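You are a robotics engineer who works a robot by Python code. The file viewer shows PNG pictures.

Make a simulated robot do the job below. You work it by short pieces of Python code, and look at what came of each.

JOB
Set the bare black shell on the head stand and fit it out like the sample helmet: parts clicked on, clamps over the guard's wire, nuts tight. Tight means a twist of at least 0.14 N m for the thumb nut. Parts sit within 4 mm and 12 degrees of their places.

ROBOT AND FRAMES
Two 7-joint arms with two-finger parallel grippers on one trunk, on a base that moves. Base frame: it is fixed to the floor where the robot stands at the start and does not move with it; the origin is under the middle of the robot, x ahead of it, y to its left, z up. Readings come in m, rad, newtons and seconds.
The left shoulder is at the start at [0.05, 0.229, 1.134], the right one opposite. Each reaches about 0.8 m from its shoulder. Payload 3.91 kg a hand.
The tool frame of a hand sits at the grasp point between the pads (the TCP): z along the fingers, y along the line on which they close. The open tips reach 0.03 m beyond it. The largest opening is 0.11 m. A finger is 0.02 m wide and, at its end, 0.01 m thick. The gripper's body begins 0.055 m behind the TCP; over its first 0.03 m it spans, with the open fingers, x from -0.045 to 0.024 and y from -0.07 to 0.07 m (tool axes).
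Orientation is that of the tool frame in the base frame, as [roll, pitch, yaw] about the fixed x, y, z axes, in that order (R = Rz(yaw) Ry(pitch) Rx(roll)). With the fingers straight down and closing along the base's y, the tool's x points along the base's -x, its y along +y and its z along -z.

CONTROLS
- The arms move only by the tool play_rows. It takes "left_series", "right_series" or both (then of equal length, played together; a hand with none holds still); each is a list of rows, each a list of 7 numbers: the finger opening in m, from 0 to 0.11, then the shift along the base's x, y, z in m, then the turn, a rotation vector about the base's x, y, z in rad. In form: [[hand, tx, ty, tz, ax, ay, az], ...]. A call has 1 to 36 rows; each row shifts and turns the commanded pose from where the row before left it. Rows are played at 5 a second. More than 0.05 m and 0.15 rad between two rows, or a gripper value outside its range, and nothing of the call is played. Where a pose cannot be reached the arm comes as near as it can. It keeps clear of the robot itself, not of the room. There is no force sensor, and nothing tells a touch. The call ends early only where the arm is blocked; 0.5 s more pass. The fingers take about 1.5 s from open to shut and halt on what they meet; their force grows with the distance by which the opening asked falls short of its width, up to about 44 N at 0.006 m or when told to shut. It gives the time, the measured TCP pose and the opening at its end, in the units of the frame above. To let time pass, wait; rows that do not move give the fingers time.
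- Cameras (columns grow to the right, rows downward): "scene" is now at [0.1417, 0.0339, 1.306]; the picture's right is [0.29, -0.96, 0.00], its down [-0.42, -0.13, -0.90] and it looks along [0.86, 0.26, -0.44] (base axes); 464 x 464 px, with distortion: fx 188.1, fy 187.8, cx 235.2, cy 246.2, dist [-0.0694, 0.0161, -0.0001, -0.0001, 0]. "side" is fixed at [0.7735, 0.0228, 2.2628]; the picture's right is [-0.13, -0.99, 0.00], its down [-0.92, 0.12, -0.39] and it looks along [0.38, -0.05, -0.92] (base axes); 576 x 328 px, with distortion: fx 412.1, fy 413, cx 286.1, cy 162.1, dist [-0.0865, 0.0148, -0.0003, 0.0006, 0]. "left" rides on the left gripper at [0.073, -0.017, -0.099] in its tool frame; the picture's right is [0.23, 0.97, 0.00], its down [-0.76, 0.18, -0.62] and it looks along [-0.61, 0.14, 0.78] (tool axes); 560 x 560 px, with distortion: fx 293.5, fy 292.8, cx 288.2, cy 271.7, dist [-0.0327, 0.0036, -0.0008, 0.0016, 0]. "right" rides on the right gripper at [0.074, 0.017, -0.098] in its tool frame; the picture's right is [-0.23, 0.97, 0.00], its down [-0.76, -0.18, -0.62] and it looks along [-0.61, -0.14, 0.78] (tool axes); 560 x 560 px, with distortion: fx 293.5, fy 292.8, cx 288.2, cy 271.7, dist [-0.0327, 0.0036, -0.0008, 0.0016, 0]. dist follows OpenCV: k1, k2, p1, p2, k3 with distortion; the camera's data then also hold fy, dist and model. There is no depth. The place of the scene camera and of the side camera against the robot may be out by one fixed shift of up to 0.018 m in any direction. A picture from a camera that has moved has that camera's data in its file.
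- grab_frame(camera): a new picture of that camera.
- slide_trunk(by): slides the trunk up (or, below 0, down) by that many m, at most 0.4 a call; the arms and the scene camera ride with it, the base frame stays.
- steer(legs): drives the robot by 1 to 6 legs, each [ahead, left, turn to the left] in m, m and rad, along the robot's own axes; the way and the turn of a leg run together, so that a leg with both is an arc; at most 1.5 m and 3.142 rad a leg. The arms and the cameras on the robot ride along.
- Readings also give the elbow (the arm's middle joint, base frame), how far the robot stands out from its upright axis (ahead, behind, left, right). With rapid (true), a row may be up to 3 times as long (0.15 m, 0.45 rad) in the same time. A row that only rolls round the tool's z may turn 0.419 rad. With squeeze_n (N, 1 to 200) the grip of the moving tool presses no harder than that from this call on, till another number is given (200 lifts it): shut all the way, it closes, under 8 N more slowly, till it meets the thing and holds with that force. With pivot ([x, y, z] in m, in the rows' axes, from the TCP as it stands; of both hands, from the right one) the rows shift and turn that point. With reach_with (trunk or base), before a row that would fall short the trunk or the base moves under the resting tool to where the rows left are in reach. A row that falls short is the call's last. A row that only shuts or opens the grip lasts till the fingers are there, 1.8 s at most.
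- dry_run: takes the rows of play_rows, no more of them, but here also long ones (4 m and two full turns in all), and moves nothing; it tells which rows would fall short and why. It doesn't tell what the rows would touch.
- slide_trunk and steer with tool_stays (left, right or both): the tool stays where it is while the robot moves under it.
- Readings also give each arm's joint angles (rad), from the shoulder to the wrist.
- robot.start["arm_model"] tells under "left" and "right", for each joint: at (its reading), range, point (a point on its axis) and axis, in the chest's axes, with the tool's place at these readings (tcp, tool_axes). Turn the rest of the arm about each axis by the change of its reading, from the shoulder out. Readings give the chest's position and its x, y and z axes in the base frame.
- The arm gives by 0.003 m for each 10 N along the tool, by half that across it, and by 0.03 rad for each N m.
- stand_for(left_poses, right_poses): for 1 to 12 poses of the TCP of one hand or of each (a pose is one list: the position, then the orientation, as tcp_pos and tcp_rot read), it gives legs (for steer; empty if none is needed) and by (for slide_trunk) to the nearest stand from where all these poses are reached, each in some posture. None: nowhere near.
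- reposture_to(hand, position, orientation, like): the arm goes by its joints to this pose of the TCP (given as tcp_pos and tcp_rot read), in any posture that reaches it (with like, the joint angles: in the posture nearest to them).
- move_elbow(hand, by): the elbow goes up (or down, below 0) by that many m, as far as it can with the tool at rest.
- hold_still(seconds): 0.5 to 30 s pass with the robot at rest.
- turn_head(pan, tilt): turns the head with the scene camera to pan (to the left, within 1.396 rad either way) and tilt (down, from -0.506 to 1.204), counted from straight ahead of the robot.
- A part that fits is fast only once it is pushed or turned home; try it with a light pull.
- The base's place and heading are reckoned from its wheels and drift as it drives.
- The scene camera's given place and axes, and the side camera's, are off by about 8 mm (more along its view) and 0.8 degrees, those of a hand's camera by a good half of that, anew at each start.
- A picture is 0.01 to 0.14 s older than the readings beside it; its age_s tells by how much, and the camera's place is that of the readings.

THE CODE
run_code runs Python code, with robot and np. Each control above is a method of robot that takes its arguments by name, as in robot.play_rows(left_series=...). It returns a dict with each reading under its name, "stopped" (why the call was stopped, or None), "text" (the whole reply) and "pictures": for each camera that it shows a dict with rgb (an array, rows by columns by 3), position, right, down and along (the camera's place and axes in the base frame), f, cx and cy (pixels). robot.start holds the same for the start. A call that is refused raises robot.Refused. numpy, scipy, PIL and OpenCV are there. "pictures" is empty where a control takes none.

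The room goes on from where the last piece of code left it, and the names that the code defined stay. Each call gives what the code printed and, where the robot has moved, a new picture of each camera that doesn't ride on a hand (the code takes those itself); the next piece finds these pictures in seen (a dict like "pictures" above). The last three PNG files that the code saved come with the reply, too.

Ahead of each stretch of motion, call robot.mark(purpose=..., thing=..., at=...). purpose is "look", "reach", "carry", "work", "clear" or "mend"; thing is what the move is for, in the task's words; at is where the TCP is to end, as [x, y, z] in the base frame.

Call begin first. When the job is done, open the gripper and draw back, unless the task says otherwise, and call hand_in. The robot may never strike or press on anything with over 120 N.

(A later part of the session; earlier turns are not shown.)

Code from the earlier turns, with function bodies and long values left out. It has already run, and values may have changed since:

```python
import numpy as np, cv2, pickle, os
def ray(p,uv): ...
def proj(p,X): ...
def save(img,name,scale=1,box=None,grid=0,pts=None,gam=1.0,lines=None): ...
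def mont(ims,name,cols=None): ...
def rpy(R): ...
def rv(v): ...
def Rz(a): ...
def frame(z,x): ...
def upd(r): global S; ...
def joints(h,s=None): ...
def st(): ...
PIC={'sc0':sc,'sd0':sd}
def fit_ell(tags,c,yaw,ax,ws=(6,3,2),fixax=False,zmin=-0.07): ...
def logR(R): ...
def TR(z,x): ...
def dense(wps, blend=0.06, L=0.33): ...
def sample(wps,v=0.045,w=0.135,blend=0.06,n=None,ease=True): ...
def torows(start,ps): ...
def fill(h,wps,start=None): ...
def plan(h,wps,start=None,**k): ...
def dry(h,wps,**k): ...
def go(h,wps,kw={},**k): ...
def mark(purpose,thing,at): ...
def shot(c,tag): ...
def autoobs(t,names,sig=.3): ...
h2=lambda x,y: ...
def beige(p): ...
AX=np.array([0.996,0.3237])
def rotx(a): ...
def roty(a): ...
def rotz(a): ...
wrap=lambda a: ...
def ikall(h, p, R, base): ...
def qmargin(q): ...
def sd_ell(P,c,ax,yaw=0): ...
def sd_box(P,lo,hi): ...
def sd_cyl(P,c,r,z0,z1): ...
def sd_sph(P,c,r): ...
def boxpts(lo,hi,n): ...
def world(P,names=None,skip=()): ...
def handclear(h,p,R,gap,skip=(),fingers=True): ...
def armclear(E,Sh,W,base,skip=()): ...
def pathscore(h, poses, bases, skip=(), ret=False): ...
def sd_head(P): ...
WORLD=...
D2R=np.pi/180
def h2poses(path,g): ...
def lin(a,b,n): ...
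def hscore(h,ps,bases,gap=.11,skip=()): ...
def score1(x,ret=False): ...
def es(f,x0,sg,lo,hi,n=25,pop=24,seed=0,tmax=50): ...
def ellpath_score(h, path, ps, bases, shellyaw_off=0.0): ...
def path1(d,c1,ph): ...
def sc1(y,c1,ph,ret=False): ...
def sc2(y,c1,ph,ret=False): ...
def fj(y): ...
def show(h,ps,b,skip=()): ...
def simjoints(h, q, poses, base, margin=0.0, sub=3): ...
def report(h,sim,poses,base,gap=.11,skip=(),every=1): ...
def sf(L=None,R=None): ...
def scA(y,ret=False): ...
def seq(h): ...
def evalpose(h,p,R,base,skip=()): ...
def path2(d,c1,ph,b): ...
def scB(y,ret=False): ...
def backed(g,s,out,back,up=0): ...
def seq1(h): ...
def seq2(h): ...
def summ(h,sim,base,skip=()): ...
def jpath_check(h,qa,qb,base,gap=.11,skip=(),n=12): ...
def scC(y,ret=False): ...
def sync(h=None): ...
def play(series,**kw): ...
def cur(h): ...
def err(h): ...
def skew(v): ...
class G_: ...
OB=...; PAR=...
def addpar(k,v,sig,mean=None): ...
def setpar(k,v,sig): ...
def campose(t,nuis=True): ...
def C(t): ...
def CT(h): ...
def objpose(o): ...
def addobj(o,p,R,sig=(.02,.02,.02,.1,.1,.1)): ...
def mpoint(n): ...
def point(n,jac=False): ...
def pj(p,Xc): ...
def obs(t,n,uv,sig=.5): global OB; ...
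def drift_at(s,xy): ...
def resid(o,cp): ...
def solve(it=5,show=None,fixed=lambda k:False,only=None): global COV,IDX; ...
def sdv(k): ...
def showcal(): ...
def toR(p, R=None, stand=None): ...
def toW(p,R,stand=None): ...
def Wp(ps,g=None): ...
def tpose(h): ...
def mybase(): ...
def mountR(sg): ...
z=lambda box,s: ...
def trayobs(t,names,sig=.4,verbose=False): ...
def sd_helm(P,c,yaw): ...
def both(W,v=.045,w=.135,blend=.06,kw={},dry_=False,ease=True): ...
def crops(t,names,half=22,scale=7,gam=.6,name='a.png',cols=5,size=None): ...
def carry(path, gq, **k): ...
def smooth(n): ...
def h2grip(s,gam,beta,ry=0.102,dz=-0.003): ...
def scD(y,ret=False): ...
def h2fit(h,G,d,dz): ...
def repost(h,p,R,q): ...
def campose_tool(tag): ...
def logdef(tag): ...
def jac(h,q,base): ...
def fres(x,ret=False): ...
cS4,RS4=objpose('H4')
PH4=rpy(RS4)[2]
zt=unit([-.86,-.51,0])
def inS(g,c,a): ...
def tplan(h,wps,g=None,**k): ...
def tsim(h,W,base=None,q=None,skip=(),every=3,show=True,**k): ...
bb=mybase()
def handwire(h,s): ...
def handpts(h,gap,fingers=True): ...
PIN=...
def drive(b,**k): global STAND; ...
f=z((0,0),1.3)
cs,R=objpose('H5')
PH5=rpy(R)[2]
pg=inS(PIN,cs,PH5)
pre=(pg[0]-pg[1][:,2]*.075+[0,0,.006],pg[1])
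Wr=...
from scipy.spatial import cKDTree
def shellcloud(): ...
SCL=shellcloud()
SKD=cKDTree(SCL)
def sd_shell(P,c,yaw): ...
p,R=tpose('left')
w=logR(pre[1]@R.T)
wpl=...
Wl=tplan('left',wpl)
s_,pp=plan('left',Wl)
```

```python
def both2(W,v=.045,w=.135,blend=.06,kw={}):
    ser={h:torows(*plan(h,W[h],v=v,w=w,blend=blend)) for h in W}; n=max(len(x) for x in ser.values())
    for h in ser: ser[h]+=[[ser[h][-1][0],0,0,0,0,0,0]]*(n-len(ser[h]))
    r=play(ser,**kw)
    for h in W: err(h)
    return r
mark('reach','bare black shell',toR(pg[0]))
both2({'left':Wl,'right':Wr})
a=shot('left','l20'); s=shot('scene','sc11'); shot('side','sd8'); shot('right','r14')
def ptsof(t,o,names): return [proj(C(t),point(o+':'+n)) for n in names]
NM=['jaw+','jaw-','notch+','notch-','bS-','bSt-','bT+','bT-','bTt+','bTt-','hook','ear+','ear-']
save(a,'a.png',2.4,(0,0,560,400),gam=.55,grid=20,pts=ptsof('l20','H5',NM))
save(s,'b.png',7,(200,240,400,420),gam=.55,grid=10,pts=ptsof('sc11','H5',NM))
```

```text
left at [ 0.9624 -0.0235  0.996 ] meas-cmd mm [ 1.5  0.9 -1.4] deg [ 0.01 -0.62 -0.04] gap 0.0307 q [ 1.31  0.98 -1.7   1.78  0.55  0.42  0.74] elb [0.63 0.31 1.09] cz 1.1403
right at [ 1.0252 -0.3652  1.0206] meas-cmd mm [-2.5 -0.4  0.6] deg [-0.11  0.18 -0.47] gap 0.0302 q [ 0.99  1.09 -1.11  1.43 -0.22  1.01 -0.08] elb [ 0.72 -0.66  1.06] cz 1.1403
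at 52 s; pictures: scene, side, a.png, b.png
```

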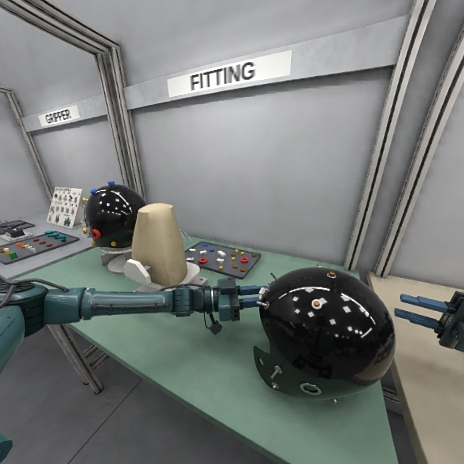

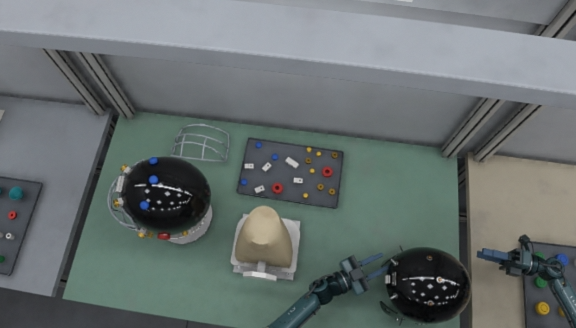

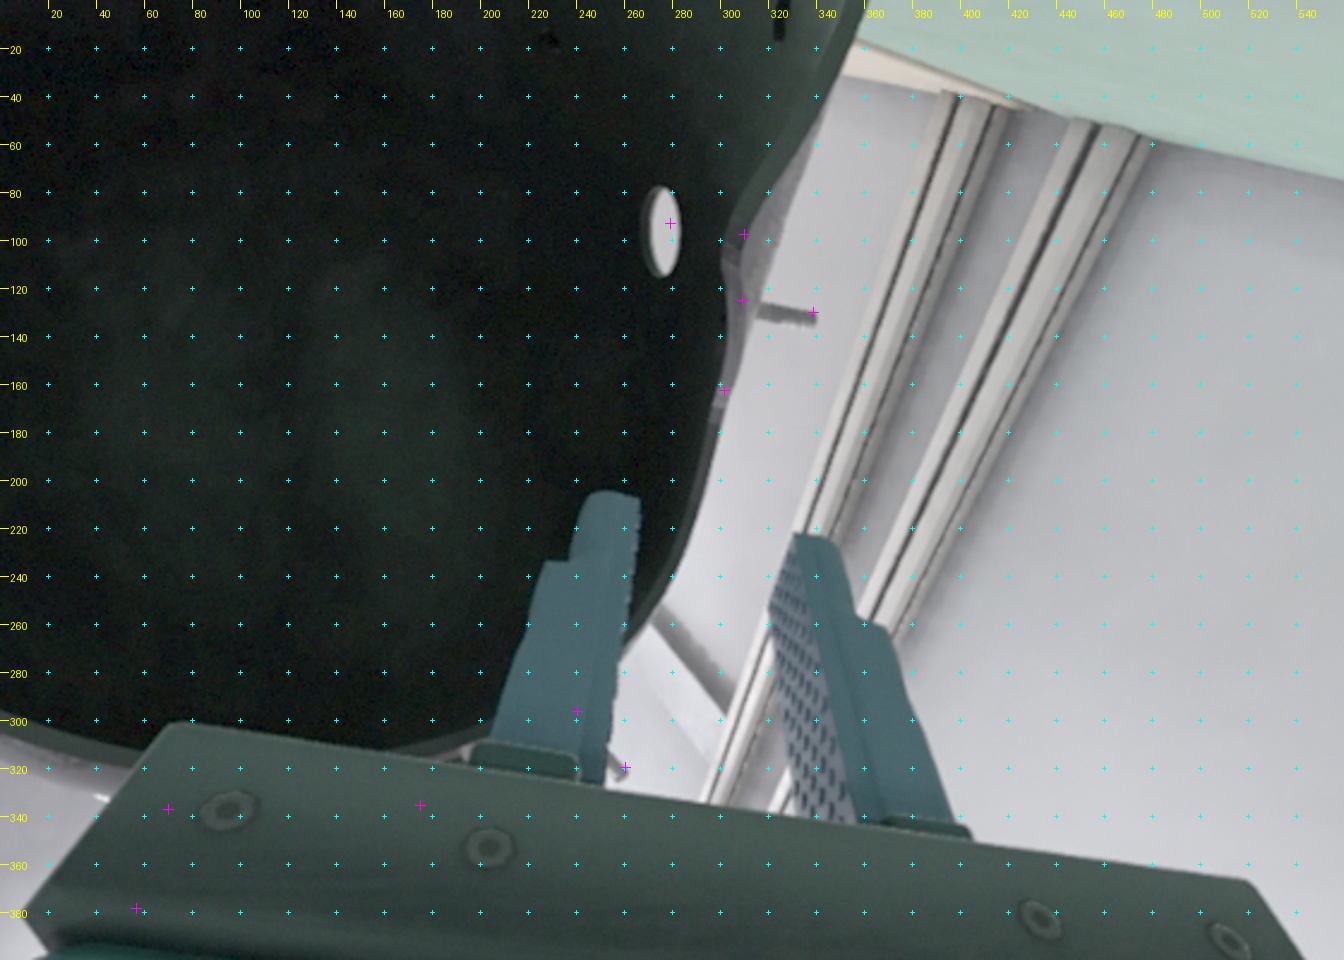

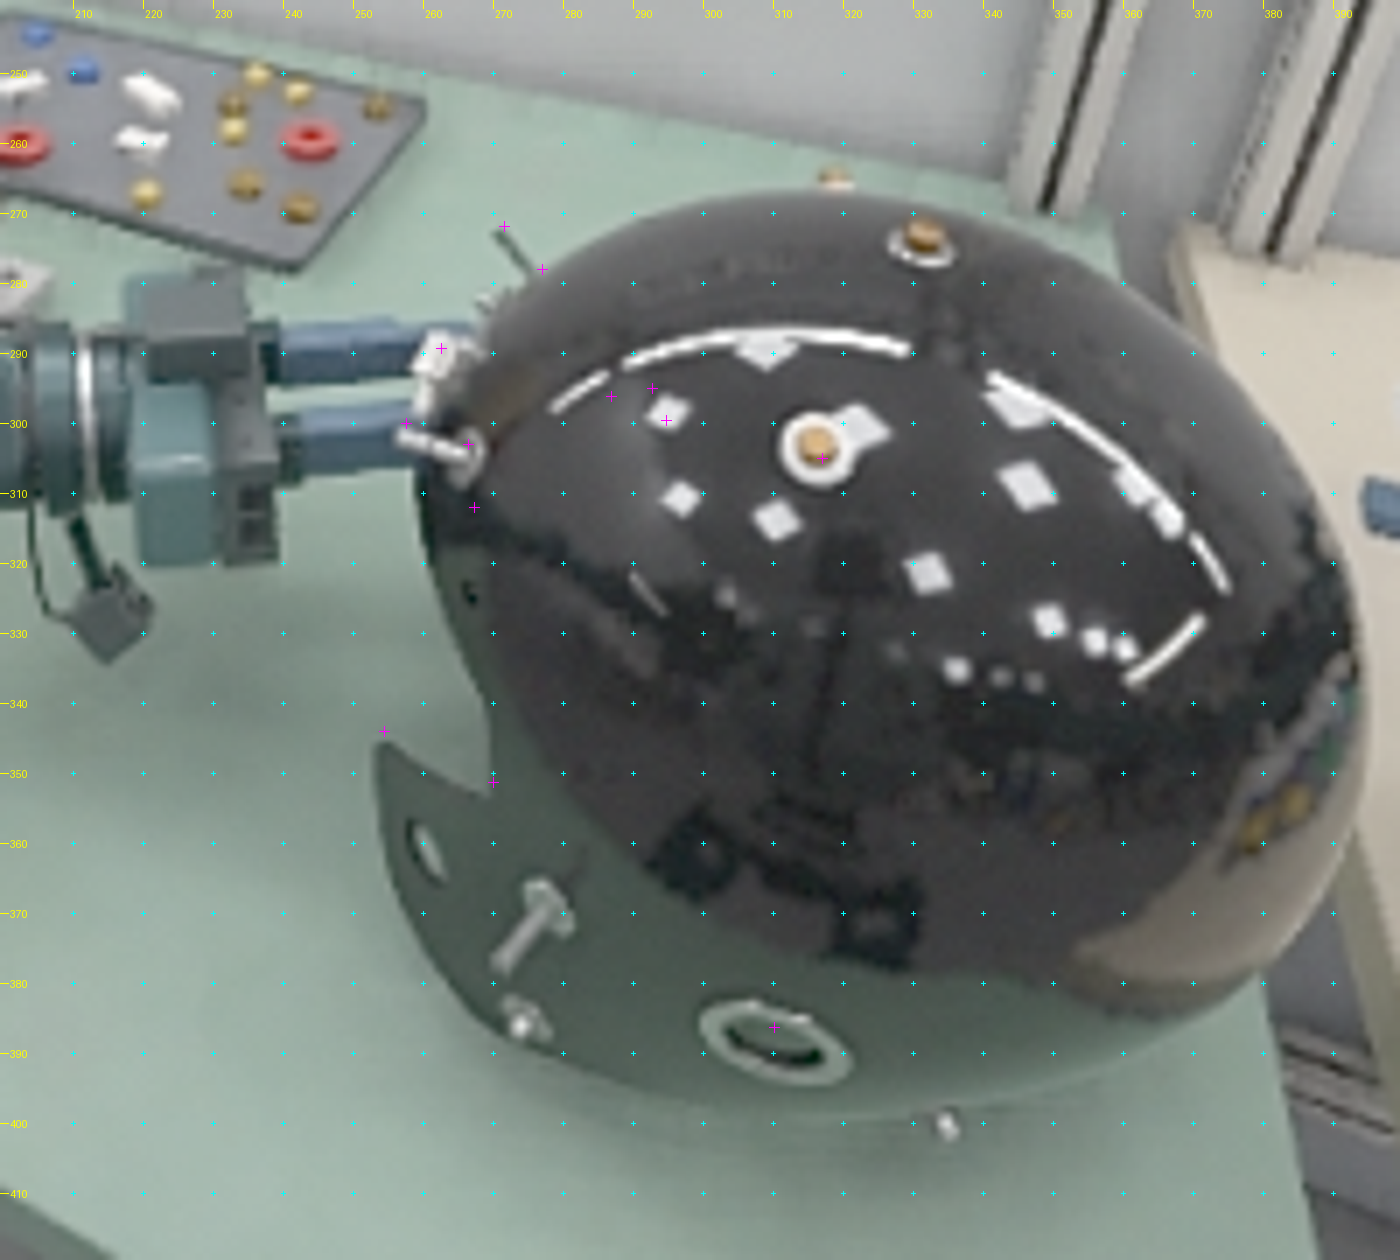

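```python
addobj('H6',cs,Rz(PH5),(.02,.02,.003,.01,.01,.1))
f=z((200,240),7)
for n,xy in{'jaw+':(383,741),'bS+':(549,907),'bSt+':(501,965),'snF+':(526,1020),'bT+':(464,455),'bTt+':(400,437),'bTt-':(497,232),'ear+':(776,1042),'v0':(922,245),'v0t':(925,232),'vS+':(818,448),'vSt+':(816,444),'vSt-':(835,175),'snBt+':(950,1130),'slotS+':(425,850),'slotT+':(470,594)}.items(): obs('sc11','H6:'+n,f(*xy),.5)
f=z((0,0),2.4)
for n,xy in{'ear-':(664,232),'bSt-':(816,319),'bTt-':(625,777)}.items(): obs('l20','H6:'+n,f(*xy),1.)
solve(3,show=[]); trayobs('sc11',['B1','B2','R1','R2','Y1','Y2','Y4','N1','N3','N4','C4','BU','C2']); solve(3,show=['sc11','l20'])
cs,R=objpose('H6'); PH5=rpy(R)[2]; print(cs,np.degrees(rpy(R)))
p=C('l20')
for uv in[(60,311),(100,316),(160,315),(200,305),(260,276),(273,258),(284,236),(291,212),(297,185),(303,160),(309,130),(307,105),(320,80),(340,50)]:
    o,d=ray(p,uv); s=np.linspace(.05,.3,1000); P=((o+np.outer(s,d))-cs)@R; sd_=sd_helm(P,np.zeros(3),0); i=np.argmax(sd_<0) if (sd_<0).any() else sd_.argmin(); print(uv,(P[i]*1e3).round(0),round(sd_[i]*1e3,1))
```

```text
sc11 29 rms 0.21 worst H6:snBt+ [-0.1  0.5] | nuis [-0.1 -0.3  0.5] [0.01 0.   0.  ]
l20 3 rms 1.53 worst H6:ear- [ 2.2 -0.5] | nuis [-0.6 -0.4 -0.1] [ 0.02 -0.02  0.04]
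[ 0.918  -0.1699  1.0008] [-0.2251  0.2841 91.6069]
(60, 311) [119.  40.  24.] -0.1
(100, 316) [123.  27.  27.] -0.1
(160, 315) [126.   4.  32.] -0.0
(200, 305) [124. -15.  33.] -0.0
(260, 276) [100. -61.  45.] 1.3
(273, 258) [ 97. -70.  34.] 1.6
(284, 236) [ 93. -78.  21.] 1.4
(291, 212) [ 87. -83.   7.] 0.2
(297, 185) [ 88. -82. -11.] -0.0
(303, 160) [ 81. -87. -24.] 0.9
(309, 130) [ 79. -88. -40.] 2.5
(307, 105) [ 75. -86. -51.] 0.8
(320, 80) [ 80. -87. -65.] 7.5
(340, 50) [ 89. -87. -79.] 17.3
at 52 s; pictures: none, as the robot has not moved
```

```python
cs=np.array([cs[0],cs[1],.9995]); PIN=(np.array([.080,-.0862,-.009])+zt*(.025-.03),frame(zt,[0,0,-1]))
pg=inS(PIN,cs,PH5); print(handclear('left',*pg,.026))
go('left',Wp([pg],.024),v=.02)
a=shot('left','l21')
play({'left':[[0,0,0,0,0,0,0]]}); err('left'); b=shot('left','l22'); s=shot('scene','sc12')
mont([save(a,None,1.6,(100,40,460,400),gam=.5),save(b,None,1.6,(100,40,460,400),gam=.5),save(s,None,5,(220,260,335,375),gam=.6)],'a.png')
```

```text
{'table': 0.011500000000000083, 'wall': 0.39981202262783055, 'sample': 0.41122141311768495, 'stand': 0.1043885799418237, 'head': 0.12463155530584043, 'post': 0.39289628526257725, 'shell': 0.0033200173815960167}
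left at [ 0.9996 -0.0864  0.9908] meas-cmd mm [-0.1  0.6  0.3] deg [-0.01 -0.73 -0.25] gap 0.0243 q [ 1.26  0.76 -1.62  1.66  0.58  0.32  0.7 ] elb [0.69 0.27 1.07] cz 1.1403
left at [ 0.9998 -0.0862  0.9909] meas-cmd mm [0.1 0.9 0.4] deg [-0.04 -0.56 -0.19] gap 0.005 q [ 1.26  0.76 -1.62  1.66  0.58  0.32  0.7 ] elb [0.69 0.27 1.07] cz 1.1403
at 55 s; pictures: scene, side, a.png
```

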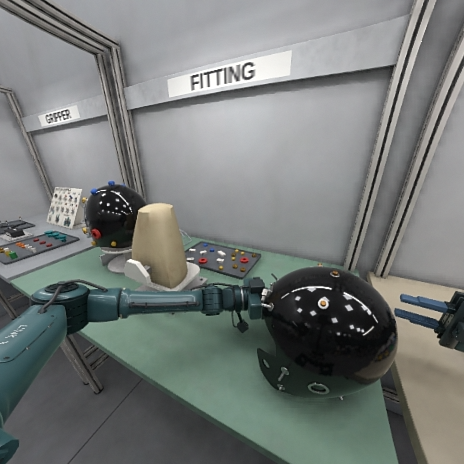

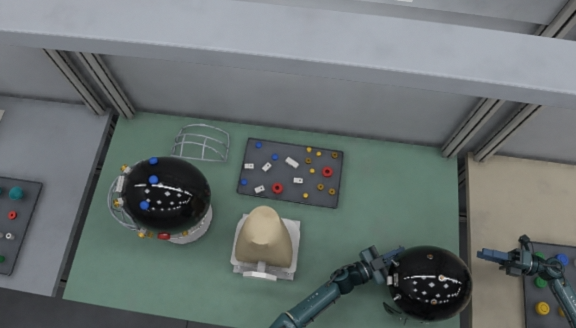

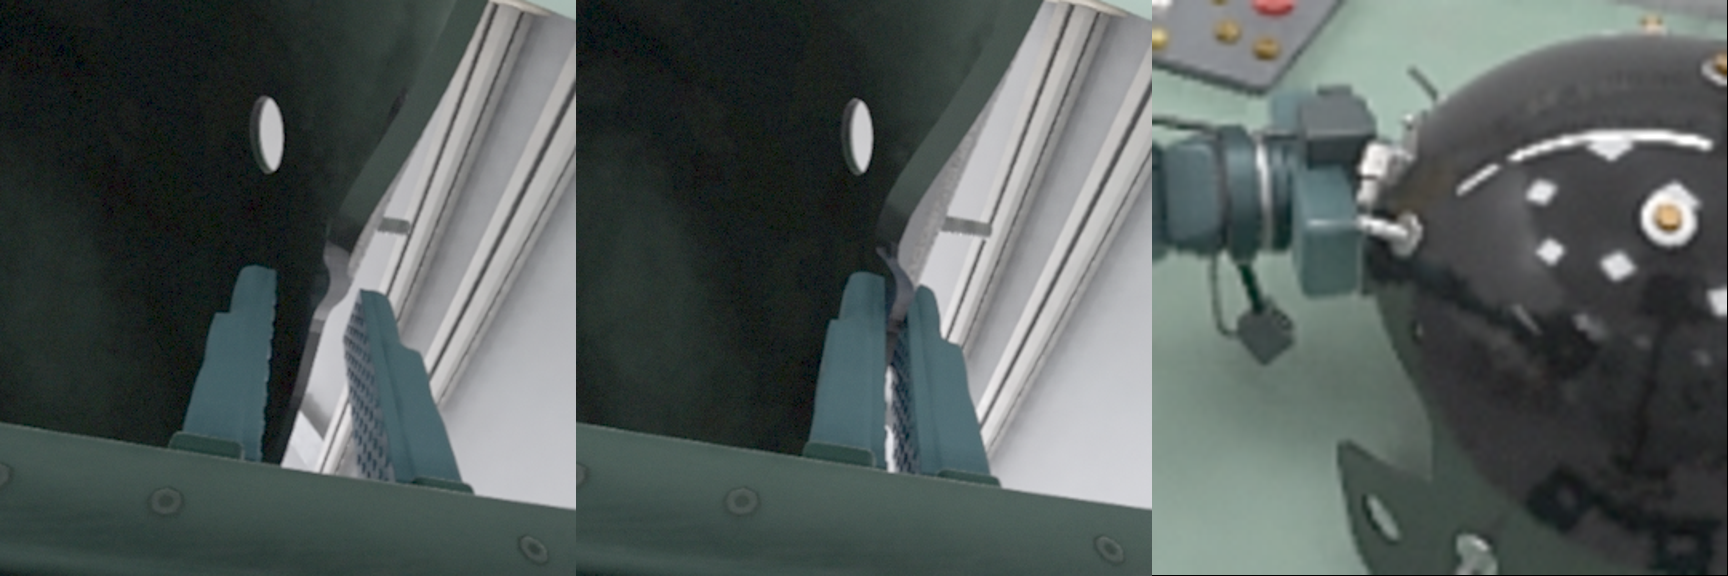

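```python
def track(t0,t1,o0,o1,win=11,sig=.6,names=None,guess=None):
    O=[o for o in OB if o[0]==t0 and o[1].startswith(o0+':') and (names is None or o[1].split(':')[1] in names)]
    up_=3; A=cv2.resize(cv2.cvtColor(PIC[t0]['rgb'],cv2.COLOR_RGB2GRAY),None,fx=up_,fy=up_,interpolation=cv2.INTER_CUBIC); Bq=cv2.resize(cv2.cvtColor(PIC[t1]['rgb'],cv2.COLOR_RGB2GRAY),None,fx=up_,fy=up_,interpolation=cv2.INTER_CUBIC)
    for o in O:
        n=o[1].split(':')[1]; c=((o[2]+.5)*up_-.5).round().astype(int); r=win*up_//2; g=((o[2]+proj(C(t1),point(o1+':'+n))-proj(C(t0),point(o[1]))+.5)*up_-.5).round().astype(int); s=r+(guess or 8)*up_
        if min(c.min()-r,g.min()-s)<0 or max(c.max()+r,g.max()+s)>=len(A): continue
        m=cv2.matchTemplate(Bq[g[1]-s:g[1]+s+1,g[0]-s:g[0]+s+1],A[c[1]-r:c[1]+r+1,c[0]-r:c[0]+r+1],cv2.TM_CCOEFF_NORMED); _,mx,_,l=cv2.minMaxLoc(m)
        if mx>.8: obs(t1,o1+':'+n,o[2]+(g-c+np.array(l)-(s-r))/up_,sig)
addobj('H7',cs,Rz(PH5),(.02,.02,.003,.03,.03,.1)); track('sc11','sc12','H6','H7'); trayobs('sc12',['B1','B2','R1','R2','Y1','Y2','Y4','N1','N3','N4','C4','BU','C2'])
solve(3,show=['sc12']); cs7,R7=objpose('H7'); print(cs7,np.degrees(rpy(R7)),[o[1] for o in OB if o[0]=='sc12' and ':' in o[1]])
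p,R=tpose('left'); PH7=rpy(R7)[2]; PINr=(Rz(PH7).T@(p-cs7),Rz(PH7).T@R); print('tips in the shell frame',PINr[0]+PINr[1][:,2]*.03,PINr[1][:,2])
del WORLD['shell']
c2=np.array([1.01,-.06,cs7[2]]); SP=[(cs7+(c2-cs7)*s,PH7+(np.pi-PH7)*s) for s in smooth(18)]
ps=[inS(PINr,*x) for x in SP]; bb=mybase(); sim=simjoints('left',joints('left'),ps,bb); report('left',sim,ps,bb,.005,every=3)
print('shell to right hand',min((sd_shell(tpose('right')[0]+handpts('right',.03)[:,:3]@tpose('right')[1].T,*x)).min() for x in SP))
```

```text
sc12 28 rms 0.32 worst H7:slotS+ [0.4 0.8] | nuis [-0.   0.   0.1] [ 0.02 -0.01  0.01]
[ 0.9231 -0.175   1.001 ] [-0.3838  0.1799 95.3929] ['H7:jaw+', 'H7:bS+', 'H7:bSt+', 'H7:snF+', 'H7:bT+', 'H7:bTt-', 'H7:ear+', 'H7:v0', 'H7:v0t', 'H7:vS+', 'H7:vSt+', 'H7:vSt-', 'H7:snBt+', 'H7:slotS+', 'H7:slotT+']
tips in the shell frame [ 0.0575 -0.0981 -0.0105] [-0.892  -0.4521  0.    ]
l 0 [ 1.   -0.08  0.99] q [ 1.24  0.77 -1.6   1.68  0.59  0.29  0.69] m4 0.83 e 0.000 0.00 elb [0.68 0.27 1.06] arm 0.068 self 0.110 table 0.011
l 3 [ 0.99 -0.06  0.99] q [ 1.05  0.83 -1.37  1.78  0.65  0.13  0.54] m4 0.73 e 0.000 0.00 elb [0.65 0.28 1.03] arm 0.068 self 0.114 table 0.011
l 6 [ 0.98 -0.02  0.99] q [ 0.45  0.7  -0.68  1.99  0.42 -0.29  0.41] m4 0.52 e 0.000 0.00 elb [0.58 0.25 0.93] arm 0.045 self 0.103 table 0.011
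l 9 [0.95 0.01 0.99] q [ 0.1   0.31 -0.36  2.19 -0.14 -0.63  0.43] m4 0.33 e 0.000 0.00 elb [0.52 0.14 0.85] arm 0.049 self 0.062 table 0.011
l 12 [0.93 0.02 0.99] q [-0.04 -0.08 -0.33  2.21 -0.69 -0.71  0.46] m4 0.30 e 0.000 0.00 elb [0.5  0.01 0.83] arm 0.053 self -0.015 table 0.011
l 15 [0.93 0.02 0.99] q [-0.09 -0.28 -0.34  2.17 -1.03 -0.69  0.56] m2 0.12 e 0.000 0.00 elb [ 0.49 -0.05  0.84] arm 0.053 self -0.069 table 0.011
l 17 [0.93 0.02 0.99] q [-0.1  -0.32 -0.34  2.15 -1.12 -0.69  0.6 ] m2 0.08 e 0.000 0.00 elb [ 0.49 -0.06  0.85] arm 0.053 self -0.077 table 0.011
shell to right hand 0.05759417286472726
at 55 s; pictures: none, as the robot has not moved
```

```python
GAPS=.005
for c2,phE in(([1.01,-.06],180),([1.02,0.0],180),([1.03,0.04],180),([1.0,0.02],175)):
    c2=np.array([*c2,cs7[2]]); SP=[(cs7+(c2-cs7)*s,PH7+(phE*D2R-PH7)*s) for s in smooth(12)]; ps=[inS(PINr,*x) for x in SP]
    if c2[1]==0: show('left',ps[::2],bb)
    q,E,Sh,W_,d=ikall('left',*ps[0],bb)
    for j in(34,36,38,40):
        sim=simjoints('left',q[1,j],ps,bb); print(c2,j,E[j].round(2),summ('left',sim,bb),sim[-1][0].round(2),sim[-1][3][3].round(2))
```

```text
[ 1.01  -0.06   1.001] 34 [0.66 0.27 1.01] margin 0.29 (j4) err 0.000 0.00 clear 0.040 self 0.074 [ 0.47  0.44 -0.97  2.15 -0.86 -1.53  1.17] [0.61 0.18 0.89]
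[ 1.01  -0.06   1.001] 36 [0.68 0.28 1.06] margin 0.03 (j2) err 0.000 0.00 clear 0.041 self -0.090 [-0.11 -0.37 -0.32  2.15 -1.12 -0.65  0.56] [ 0.49 -0.08  0.85]
[ 1.01  -0.06   1.001] 38 [0.7  0.27 1.12] margin 0.08 (j6) err 0.000 0.00 clear 0.068 self 0.094 [ 1.17  0.59 -1.71  2.15  2.7   1.93 -1.45] [0.71 0.23 1.03]
[ 1.01  -0.06   1.001] 40 [0.72 0.25 1.16] margin 0.00 (j5) err 0.000 0.00 clear 0.068 self 0.093 [ 1.37  0.55 -1.92  2.15  2.86  1.99 -1.27] [0.73 0.22 1.08]
l 0 .........cccccccc++###..##++........ | .........cccccccc++##########+...... |  d0.43 [ 1.   0.8 -1.2  1.7 -0.3  0.3  1.4] table 0.011
l 1 .........ccccccc+++###.+............ | .........ccccccc+++##########+...... |  d0.41 [ 0.9  0.8 -1.2  1.8 -0.1  0.1  1.2] table 0.011
l 2 .........cc+++++############+....... | .........cc++++++..+..######+....... |  d0.36 [ 0.5  0.8 -0.7  2.   0.  -0.3  0.9] table 0.011
l 3 .........cc+################+....... | .........cc.......++++######+....... |  d0.32 [ 0.  -0.  -0.1  2.2  0.2 -0.6 -0.2] table 0.011
l 4 .........ccc################++...... | ...........c###########++++......... |  d0.31 [-0.   0.  -0.2  2.2 -0.6 -0.7  0.4] table 0.011
l 5 .........ccc#############+++++...... | .........ccc###########+++.......... |  d0.32 [ 0.1  0.1 -0.3  2.2 -0.8 -0.9  0.8] table 0.011
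[1.02  0.    1.001] 34 [0.66 0.27 1.01] margin 0.31 (j4) err 0.000 0.00 clear 0.049 self 0.092 [ 0.43  0.6  -0.85  2.17 -0.75 -1.41  1.23] [0.58 0.22 0.91]
[1.02  0.    1.001] 36 [0.68 0.28 1.06] margin 0.19 (j2) err 0.000 0.00 clear 0.045 self -0.041 [-0.02 -0.21 -0.19  2.17 -0.85 -0.69  0.48] [ 0.51 -0.02  0.84]
[1.02  0.    1.001] 38 [0.7  0.27 1.12] margin 0.14 (j5) err 0.000 0.00 clear 0.068 self 0.109 [ 1.2   0.79 -1.72  2.17  2.72  1.77 -1.38] [0.67 0.28 1.05]
[1.02  0.    1.001] 40 [0.72 0.25 1.16] margin 0.00 (j5) err 0.000 0.00 clear 0.068 self 0.102 [ 1.45  0.73 -2.    2.17  2.86  1.83 -1.2 ] [0.7  0.27 1.1 ]
[1.03  0.04  1.001] 34 [0.66 0.27 1.01] margin 0.34 (j4) err 0.000 0.00 clear 0.053 self 0.102 [ 0.41  0.7  -0.76  2.15 -0.68 -1.31  1.28] [0.57 0.24 0.92]
[1.03  0.04  1.001] 36 [0.68 0.28 1.06] margin 0.30 (j2) err 0.000 0.00 clear 0.039 self -0.006 [ 0.04 -0.1  -0.1   2.15 -0.7  -0.7   0.46] [0.52 0.01 0.83]
[1.03  0.04  1.001] 38 [0.7  0.27 1.12] margin 0.13 (j5) err 0.000 0.00 clear 0.068 self 0.109 [ 1.23  0.9  -1.73  2.15  2.74  1.63 -1.34] [0.65 0.3  1.07]
[1.03  0.04  1.001] 40 [0.71 0.25 1.16] margin 0.00 (j5) err 0.000 0.00 clear 0.068 self 0.102 [ 1.52  0.83 -2.07  2.15  2.86  1.71 -1.14] [0.67 0.29 1.12]
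[1.    0.02  1.001] 34 [0.66 0.27 1.01] margin 0.26 (j4) err 0.000 0.00 clear 0.066 self 0.107 [ 0.34  0.76 -0.76  2.24 -0.67 -1.27  1.29] [0.55 0.26 0.92]
[1.    0.02  1.001] 36 [0.68 0.28 1.06] margin 0.26 (j4) err 0.000 0.00 clear 0.051 self 0.015 [-0.05 -0.03 -0.13  2.24 -0.59 -0.71  0.43] [0.49 0.03 0.83]
[1.    0.02  1.001] 38 [0.7  0.27 1.12] margin 0.19 (j5) err 0.000 0.00 clear 0.068 self 0.109 [ 1.21  0.95 -1.75  2.24  2.68  1.6  -1.34] [0.63 0.31 1.07]
[1.    0.02  1.001] 40 [0.72 0.25 1.16] margin 0.06 (j5) err 0.000 0.00 clear 0.068 self 0.102 [ 1.57  0.86 -2.16  2.24  2.8   1.7  -1.11] [0.67 0.3  1.13]
at 55 s; pictures: none, as the robot has not moved
```

```python
c2=np.array([1.015,.02,cs7[2]]); SP=[(cs7+(c2-cs7)*s,PH7+(np.pi-PH7)*s) for s in smooth(20)]; ps=[inS(PINr,*x) for x in SP]
mark('carry','bare black shell',toR(ps[-1][0]))
r=upd(robot.move_elbow(hand='left',by=-0.055)); err('left')
sim=simjoints('left',joints('left'),ps,bb); print(summ('left',sim,bb),sim[-1][0])
rows=torows(cur('left'),[(p,R,0) for p,R,_ in Wp(ps)]); print(robot.dry_run(left_series=rows)['text'])
```

```text
left at [ 0.9998 -0.0862  0.9909] meas-cmd mm [0.1 0.9 0.4] deg [-0.   -0.5  -0.14] gap 0.005 q [ 1.    0.74 -1.26  1.66 -0.23  0.29  1.36] elb [0.67 0.26 1.01] cz 1.1404
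margin 0.29 (j4) err 0.000 0.00 clear 0.054 self 0.096 [ 0.3503  0.6307 -0.7504  2.193  -0.7389 -1.3403  1.2152]
every row is in reach
at 56 s; pictures: scene, side
```

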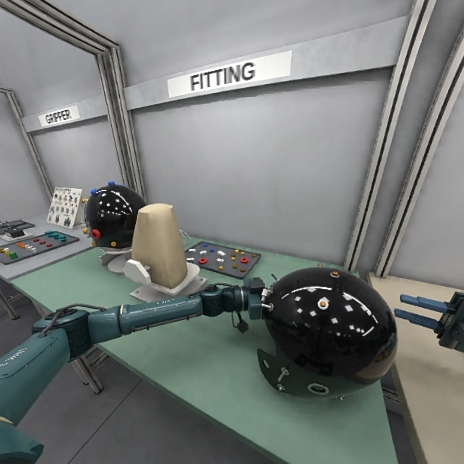

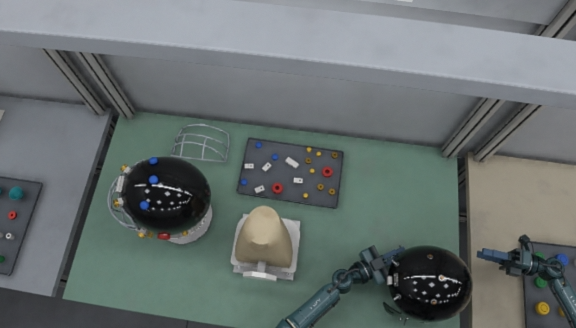

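```python
play({'left':rows}); err('left')
a=shot('left','l23'); s=shot('scene','sc13'); shot('side','sd9')
addobj('H8',c2,Rz(np.pi),(.02,.02,.003,.03,.03,.1))
NM=['jaw+','jaw-','bS+','bS-','bSt+','bSt-','bT+','bT-','bTt+','bTt-','hook','v0t','vSt+','vSt-']
c=proj(C('sc13'),c2)
mont([save(PIC['l22'],None,1.6,(100,40,460,400),gam=.5),save(a,None,1.6,(100,40,460,400),gam=.5)],'a.png')
save(s,'b.png',8,np.r_[c-[75,65],c+[75,75]].round(),gam=.55,grid=10,pts=ptsof('sc13','H8',NM)); print(np.r_[c-[75,65],c+[75,75]].round())
```

```text
left at [0.9324 0.1017 0.9914] meas-cmd mm [0.4 0.7 0.9] deg [ 0.7  -0.21 -0.46] gap 0.0049 q [ 0.37  0.65 -0.77  2.19 -0.74 -1.34  1.23] elb [0.57 0.23 0.9 ] cz 1.1406
[175. 213. 325. 353.]
at 60 s; pictures: scene, side, a.png, b.png
```

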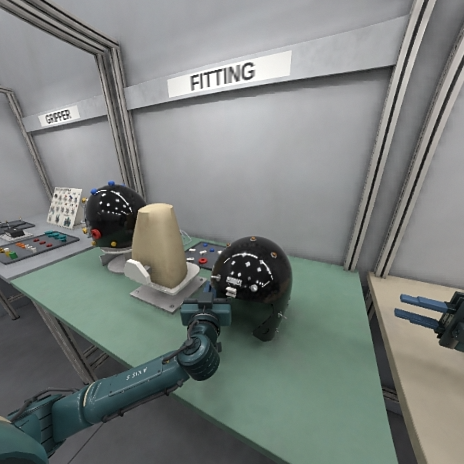

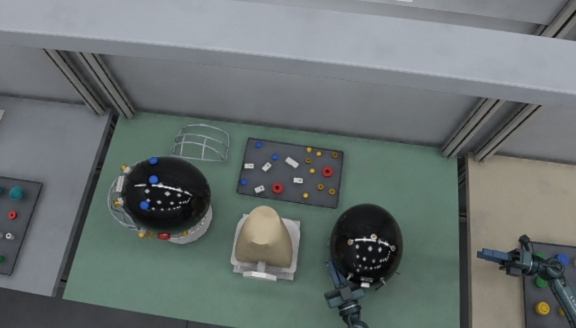

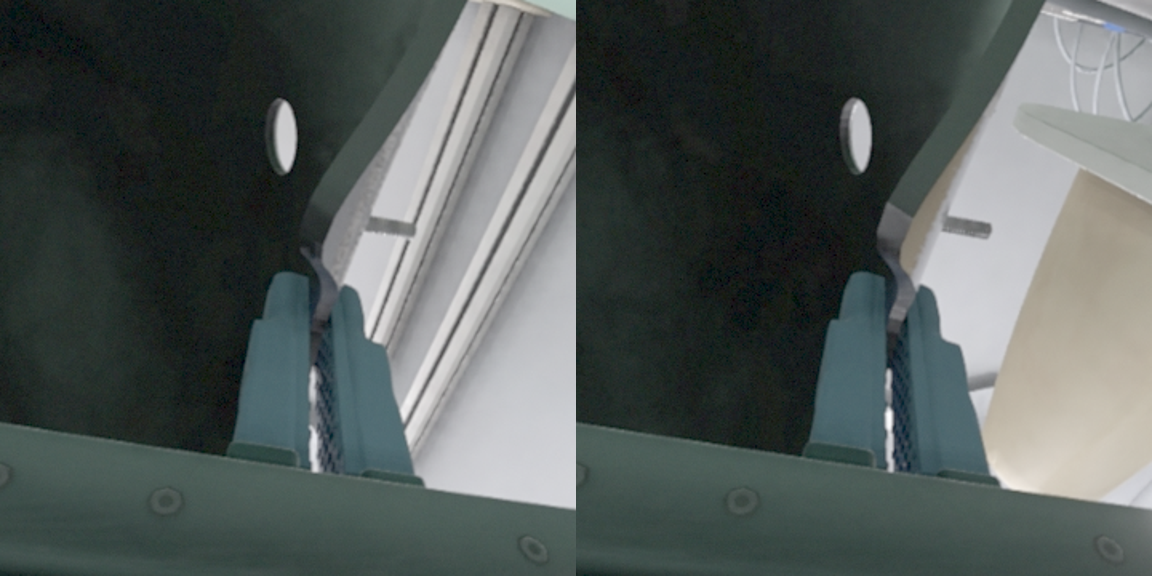

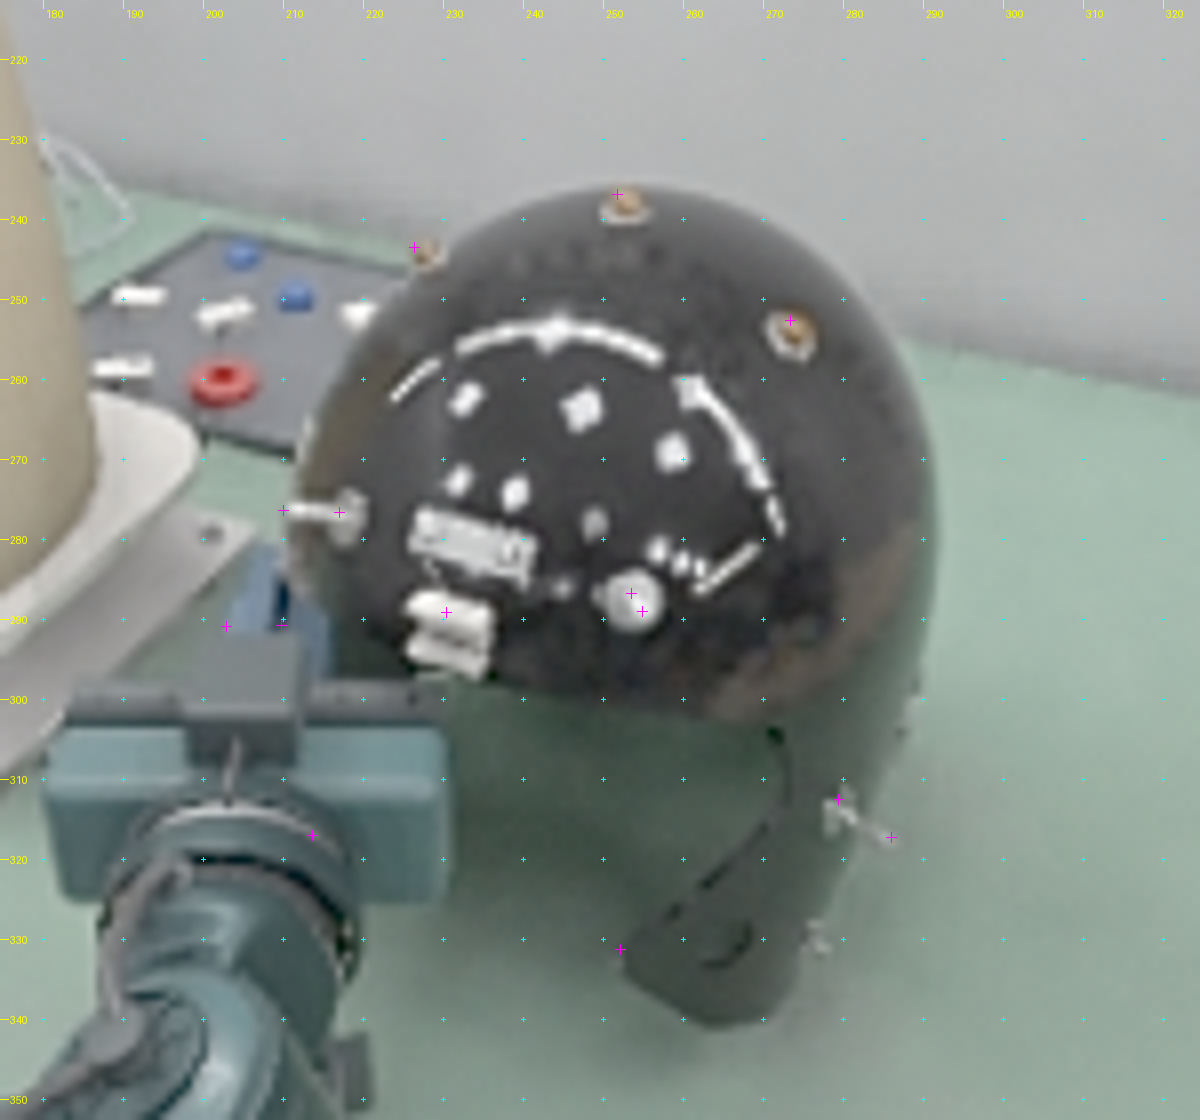

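```python
f=z((175,213),8)
for n,xy in{'bT-':(346,516),'bTt-':(286,509),'bT+':(633,601),'v0t':(626,201),'vSt+':(793,331),'vSt-':(424,250),'bS+':(838,808),'bSt+':(894,843),'jaw+':(623,962),'bump':(472,546),'snFt+':(822,945)}.items(): obs('sc13','H8:'+n,f(*xy),.6 if n!='jaw+' else 1.5)
trayobs('sc13',['B1','B2','R1','C2','C1']); solve(3,show=['sc13']); c8,R8=objpose('H8'); print(c8,np.degrees(rpy(R8)))
p,R=tpose('left')
mark('carry','bare black shell',toR(inS(PINr,np.r_[AX,1.075],np.pi)[0]))
go('left',Wp([(p+[0,0,.03],R)],0),v=.012)
a=shot('left','l24'); s=shot('scene','sc14'); shot('side','sd10')
mont([save(PIC['l23'],None,1.4,(100,40,460,400),gam=.5),save(a,None,1.4,(100,40,460,400),gam=.5),save(PIC['sc13'],None,4,(180,215,305,350),gam=.55),save(s,None,4,(180,215,305,350),gam=.55)],'a.png',2)
```

```text
sc13 16 rms 0.36 worst H8:jaw+ [-0.5 -1. ] | nuis [-0.  -0.1 -0.1] [ 0.   -0.01 -0.  ]
[1.016  0.0181 0.9997] [ -0.2714   0.1571 179.0697]
left at [0.9332 0.1016 1.0226] meas-cmd mm [1.2 0.6 2.1] deg [ 0.41  0.39 -0.12] gap 0.0049 q [ 0.43  0.64 -0.74  2.24 -0.65 -1.4   1.14] elb [0.58 0.23 0.91] cz 1.1403
at 62 s; pictures: scene, side, a.png
```

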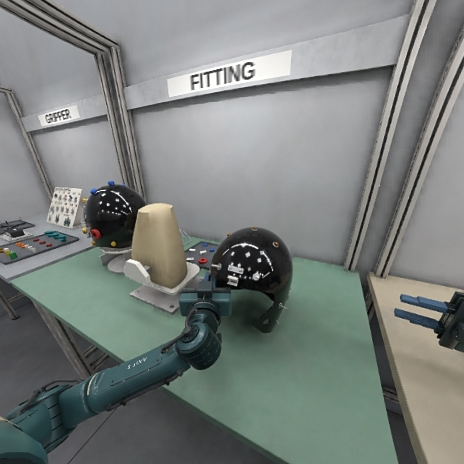

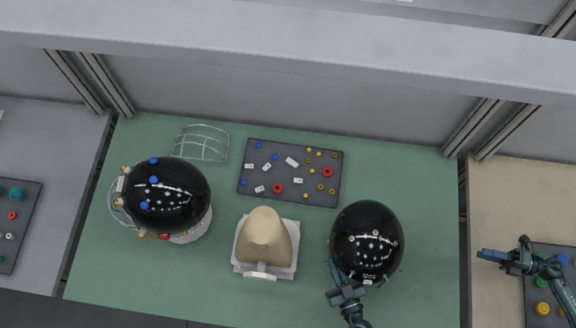

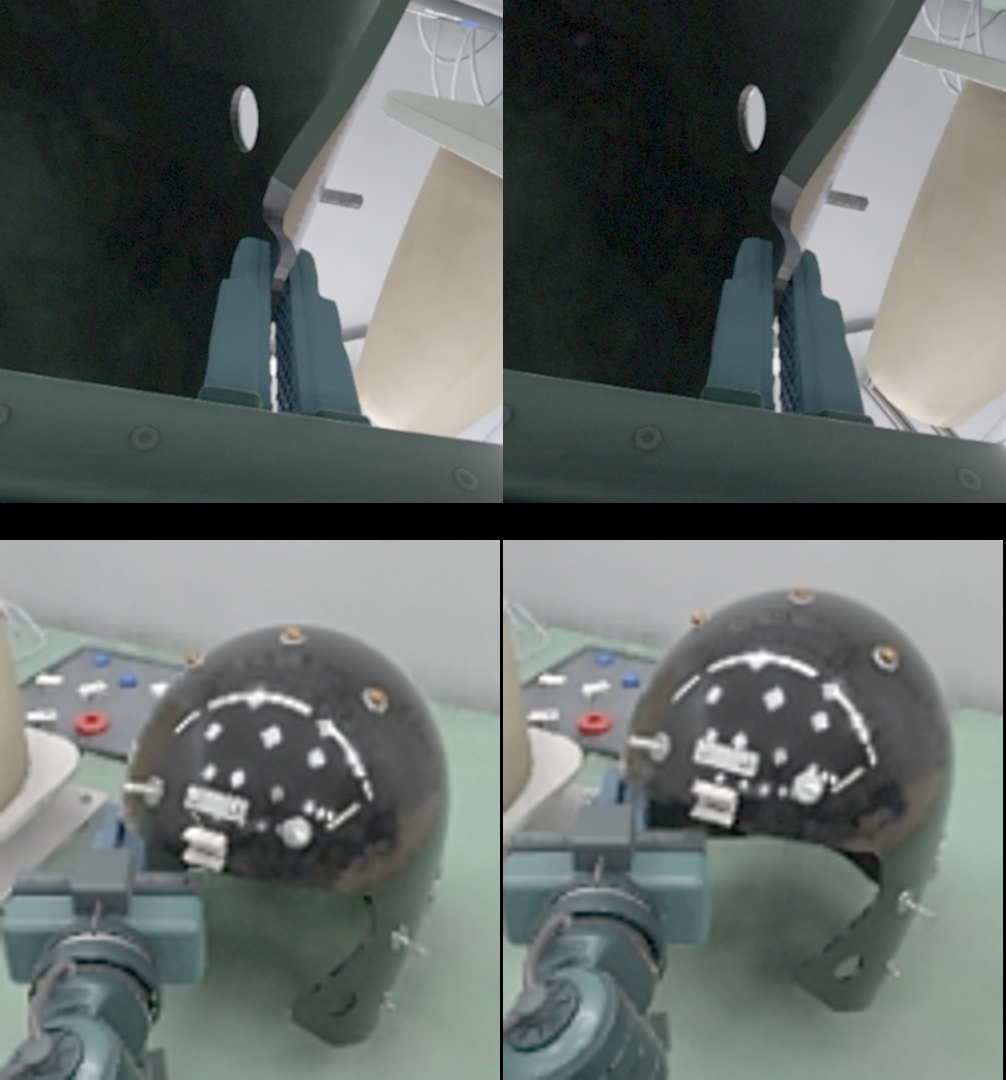

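```python
addobj('H9',c8+[0,0,.028],R8,(.02,.02,.02,.05,.05,.1)); track('sc13','sc14','H8','H9',win=9,guess=4); trayobs('sc14',['B1','B2','R1','C2','C1']); solve(3,show=['sc14'])
c9,R9=objpose('H9'); print(c9,np.degrees(rpy(R9)),[o[1] for o in OB if o[0]=='sc14' and ':' in o[1]])
p,R=tpose('left'); HOLD=(R9.T@(p-c9),R9.T@R)
def atS(c,Rs): return (np.array(c)+Rs@HOLD[0],Rs@HOLD[1])
RH=Rz(np.pi); AXs=np.array([.995,.3245])
wp=[atS([1.01,.04,1.30],RH),atS([1.0,.14,1.337],RH),atS([*AXs,1.337],RH)]
Wl=tplan('left',wp,0); sim=tsim('left',Wl,every=3,v=.035)
s_,pp=plan('left',Wl,v=.035)
def shell_clear(p,R):
    Rs=R@HOLD[1].T; c=p-Rs@HOLD[0]; P=SCL[::7]@Rs.T+c; return {k:round(float(v.min()),3) for k,v in world(P,names=('head','stand','sample')).items()}
print([min(shell_clear(*toW(x[0],x[1])).values()) for x in pp])
ps=[atS([*AXs,zz],RH) for zz in np.arange(1.33,1.07,-.04)]; s2=simjoints('left',sim[-1][0],ps,bb); report('left',s2,ps,bb,.005); print([shell_clear(*x) for x in ps])
```

```text
sc14 16 rms 0.81 worst H9:vSt- [-1.6  1.7] | nuis [-0. -0. -0.] [ 0.   -0.01  0.  ]
[1.0234 0.0193 1.025 ] [ -1.171   -0.2207 178.4355] ['H9:bT-', 'H9:bTt-', 'H9:bT+', 'H9:v0t', 'H9:vSt+', 'H9:vSt-', 'H9:bS+', 'H9:bSt+', 'H9:jaw+', 'H9:bump', 'H9:snFt+']
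l 0 [0.93 0.11 1.04] q [ 0.46  0.64 -0.72  2.27 -0.61 -1.43  1.1 ] m4 0.24 e 0.000 0.00 elb [0.59 0.23 0.92] arm 0.071 self 0.096 table 0.060
l 3 [0.92 0.11 1.14] q [ 0.7   0.58 -0.61  2.36 -0.37 -1.62  0.86] m4 0.16 e 0.000 0.00 elb [0.64 0.23 0.95] arm 0.059 self 0.092 head 0.130
l 6 [0.92 0.12 1.24] q [ 1.01  0.5  -0.5   2.31 -0.18 -1.8   0.67] m4 0.20 e 0.000 0.00 elb [0.71 0.21 1.01] arm 0.072 self 0.087 head 0.142
l 9 [0.91 0.18 1.31] q [ 1.17  0.55 -0.31  2.2   0.04 -1.8   0.53] m6 0.21 e 0.000 0.00 elb [0.72 0.23 1.05] arm 0.098 self 0.095 head 0.111
l 12 [0.9  0.27 1.33] q [ 1.1   0.7  -0.07  2.07  0.25 -1.6   0.4 ] m6 0.40 e 0.000 0.00 elb [0.68 0.27 1.05] arm 0.124 self 0.109 head 0.114
l 15 [0.9  0.37 1.33] q [ 1.01  0.82  0.13  1.87  0.43 -1.38  0.24] m6 0.63 e 0.000 0.00 elb [0.64 0.29 1.05] arm 0.135 self 0.119 head 0.095
l 17 [0.9  0.41 1.33] q [ 1.01  0.85  0.17  1.78  0.48 -1.31  0.17] m6 0.70 e 0.000 0.00 elb [0.63 0.3  1.05] arm 0.142 self 0.121 head 0.095
left 18 rows margin 0.16 (j4) err 0.000 0.00 clear 0.054 self 0.087 hand 0.060 table row 0 q [ 1.01  0.85  0.17  1.78  0.48 -1.31  0.17]
[0.094, 0.098, 0.102, 0.108, 0.116, 0.121, 0.126, 0.12, 0.101, 0.077, 0.052, 0.029, 0.027, 0.027, 0.027, 0.027, 0.027, 0.03]
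l 0 [0.9  0.41 1.32] q [ 0.98  0.84  0.19  1.79  0.48 -1.3   0.17] m6 0.71 e 0.000 0.00 elb [0.63 0.3  1.04] arm 0.138 self 0.121 head 0.095
l 1 [0.9  0.41 1.28] q [ 0.8   0.81  0.28  1.86  0.47 -1.24  0.18] m4 0.65 e 0.000 0.00 elb [0.62 0.29 1.01] arm 0.121 self 0.119 head 0.069
l 2 [0.9  0.41 1.24] q [ 0.65  0.77  0.36  1.92  0.45 -1.18  0.17] m4 0.60 e 0.000 0.00 elb [0.6  0.28 0.98] arm 0.112 self 0.115 head 0.056
l 3 [0.9  0.41 1.2 ] q [ 0.51  0.7   0.43  1.95  0.43 -1.1   0.15] m4 0.56 e 0.000 0.00 elb [0.58 0.27 0.95] arm 0.111 self 0.110 head 0.054
l 4 [0.9  0.41 1.16] q [ 0.4   0.64  0.47  1.97  0.41 -1.01  0.13] m4 0.54 e 0.000 0.00 elb [0.57 0.25 0.92] arm 0.112 self 0.104 stand 0.043
l 5 [0.9  0.41 1.12] q [ 0.3   0.57  0.5   1.97  0.4  -0.9   0.1 ] m4 0.54 e 0.000 0.00 elb [0.55 0.23 0.9 ] arm 0.110 self 0.098 head 0.036
l 6 [0.9  0.41 1.08] q [ 0.21  0.52  0.51  1.96  0.39 -0.79  0.07] m4 0.55 e 0.000 0.00 elb [0.53 0.21 0.88] arm 0.096 self 0.092 stand 0.006
[{'sample': 0.127, 'stand': 0.163, 'head': 0.03}, {'sample': 0.11, 'stand': 0.125, 'head': 0.025}, {'sample': 0.095, 'stand': 0.088, 'head': 0.013}, {'sample': 0.085, 'stand': 0.055, 'head': 0.002}, {'sample': 0.077, 'stand': 0.028, 'head': -0.005}, {'sample': 0.072, 'stand': 0.004, 'head': -0.012}, {'sample': 0.072, 'stand': -0.003, 'head': -0.017}]
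at 62 s; pictures: none, as the robot has not moved
```

```python
go('left',Wl,v=.035)
a=shot('left','l25'); s=shot('scene','sc15'); sd_=shot('side','sd11')
addobj('H10',np.r_[AXs,1.337],RH,(.02,.02,.02,.05,.05,.1))
NM=['jaw+','jaw-','bS+','bS-','bSt+','bSt-','bT+','bT-','bTt+','bTt-','hook','v0t','vSt+','vSt-','ear+','snF+','snB+']
c=proj(C('sc15'),np.r_[AXs,1.337]); bx=np.r_[c-[65,60],c+[65,100]].round(); print(bx)
save(s,'a.png',8,bx,gam=.55,grid=10,pts=ptsof('sc15','H10',NM))
c=proj(C('sd11'),np.r_[AXs,1.337]); bx2=np.r_[c-[65,70],c+[65,70]].round(); print(bx2)
save(sd_,'b.png',8,bx2,gam=.55,grid=10,pts=ptsof('sd11','H10',NM))
save(a,'c.png',1.6,gam=.5)
```

```text
left at [0.9018 0.4051 1.3318] meas-cmd mm [-1.1  1.5  1.4] deg [ 0.43 -0.19 -0.08] gap 0.005 q [ 1.    0.86  0.17  1.78  0.49 -1.3   0.17] elb [0.63 0.3  1.05] cz 1.1403
[ 81.  91. 211. 251.]
[195. 139. 325. 279.]
at 66 s; pictures: scene, side, a.png, b.png, c.png
```

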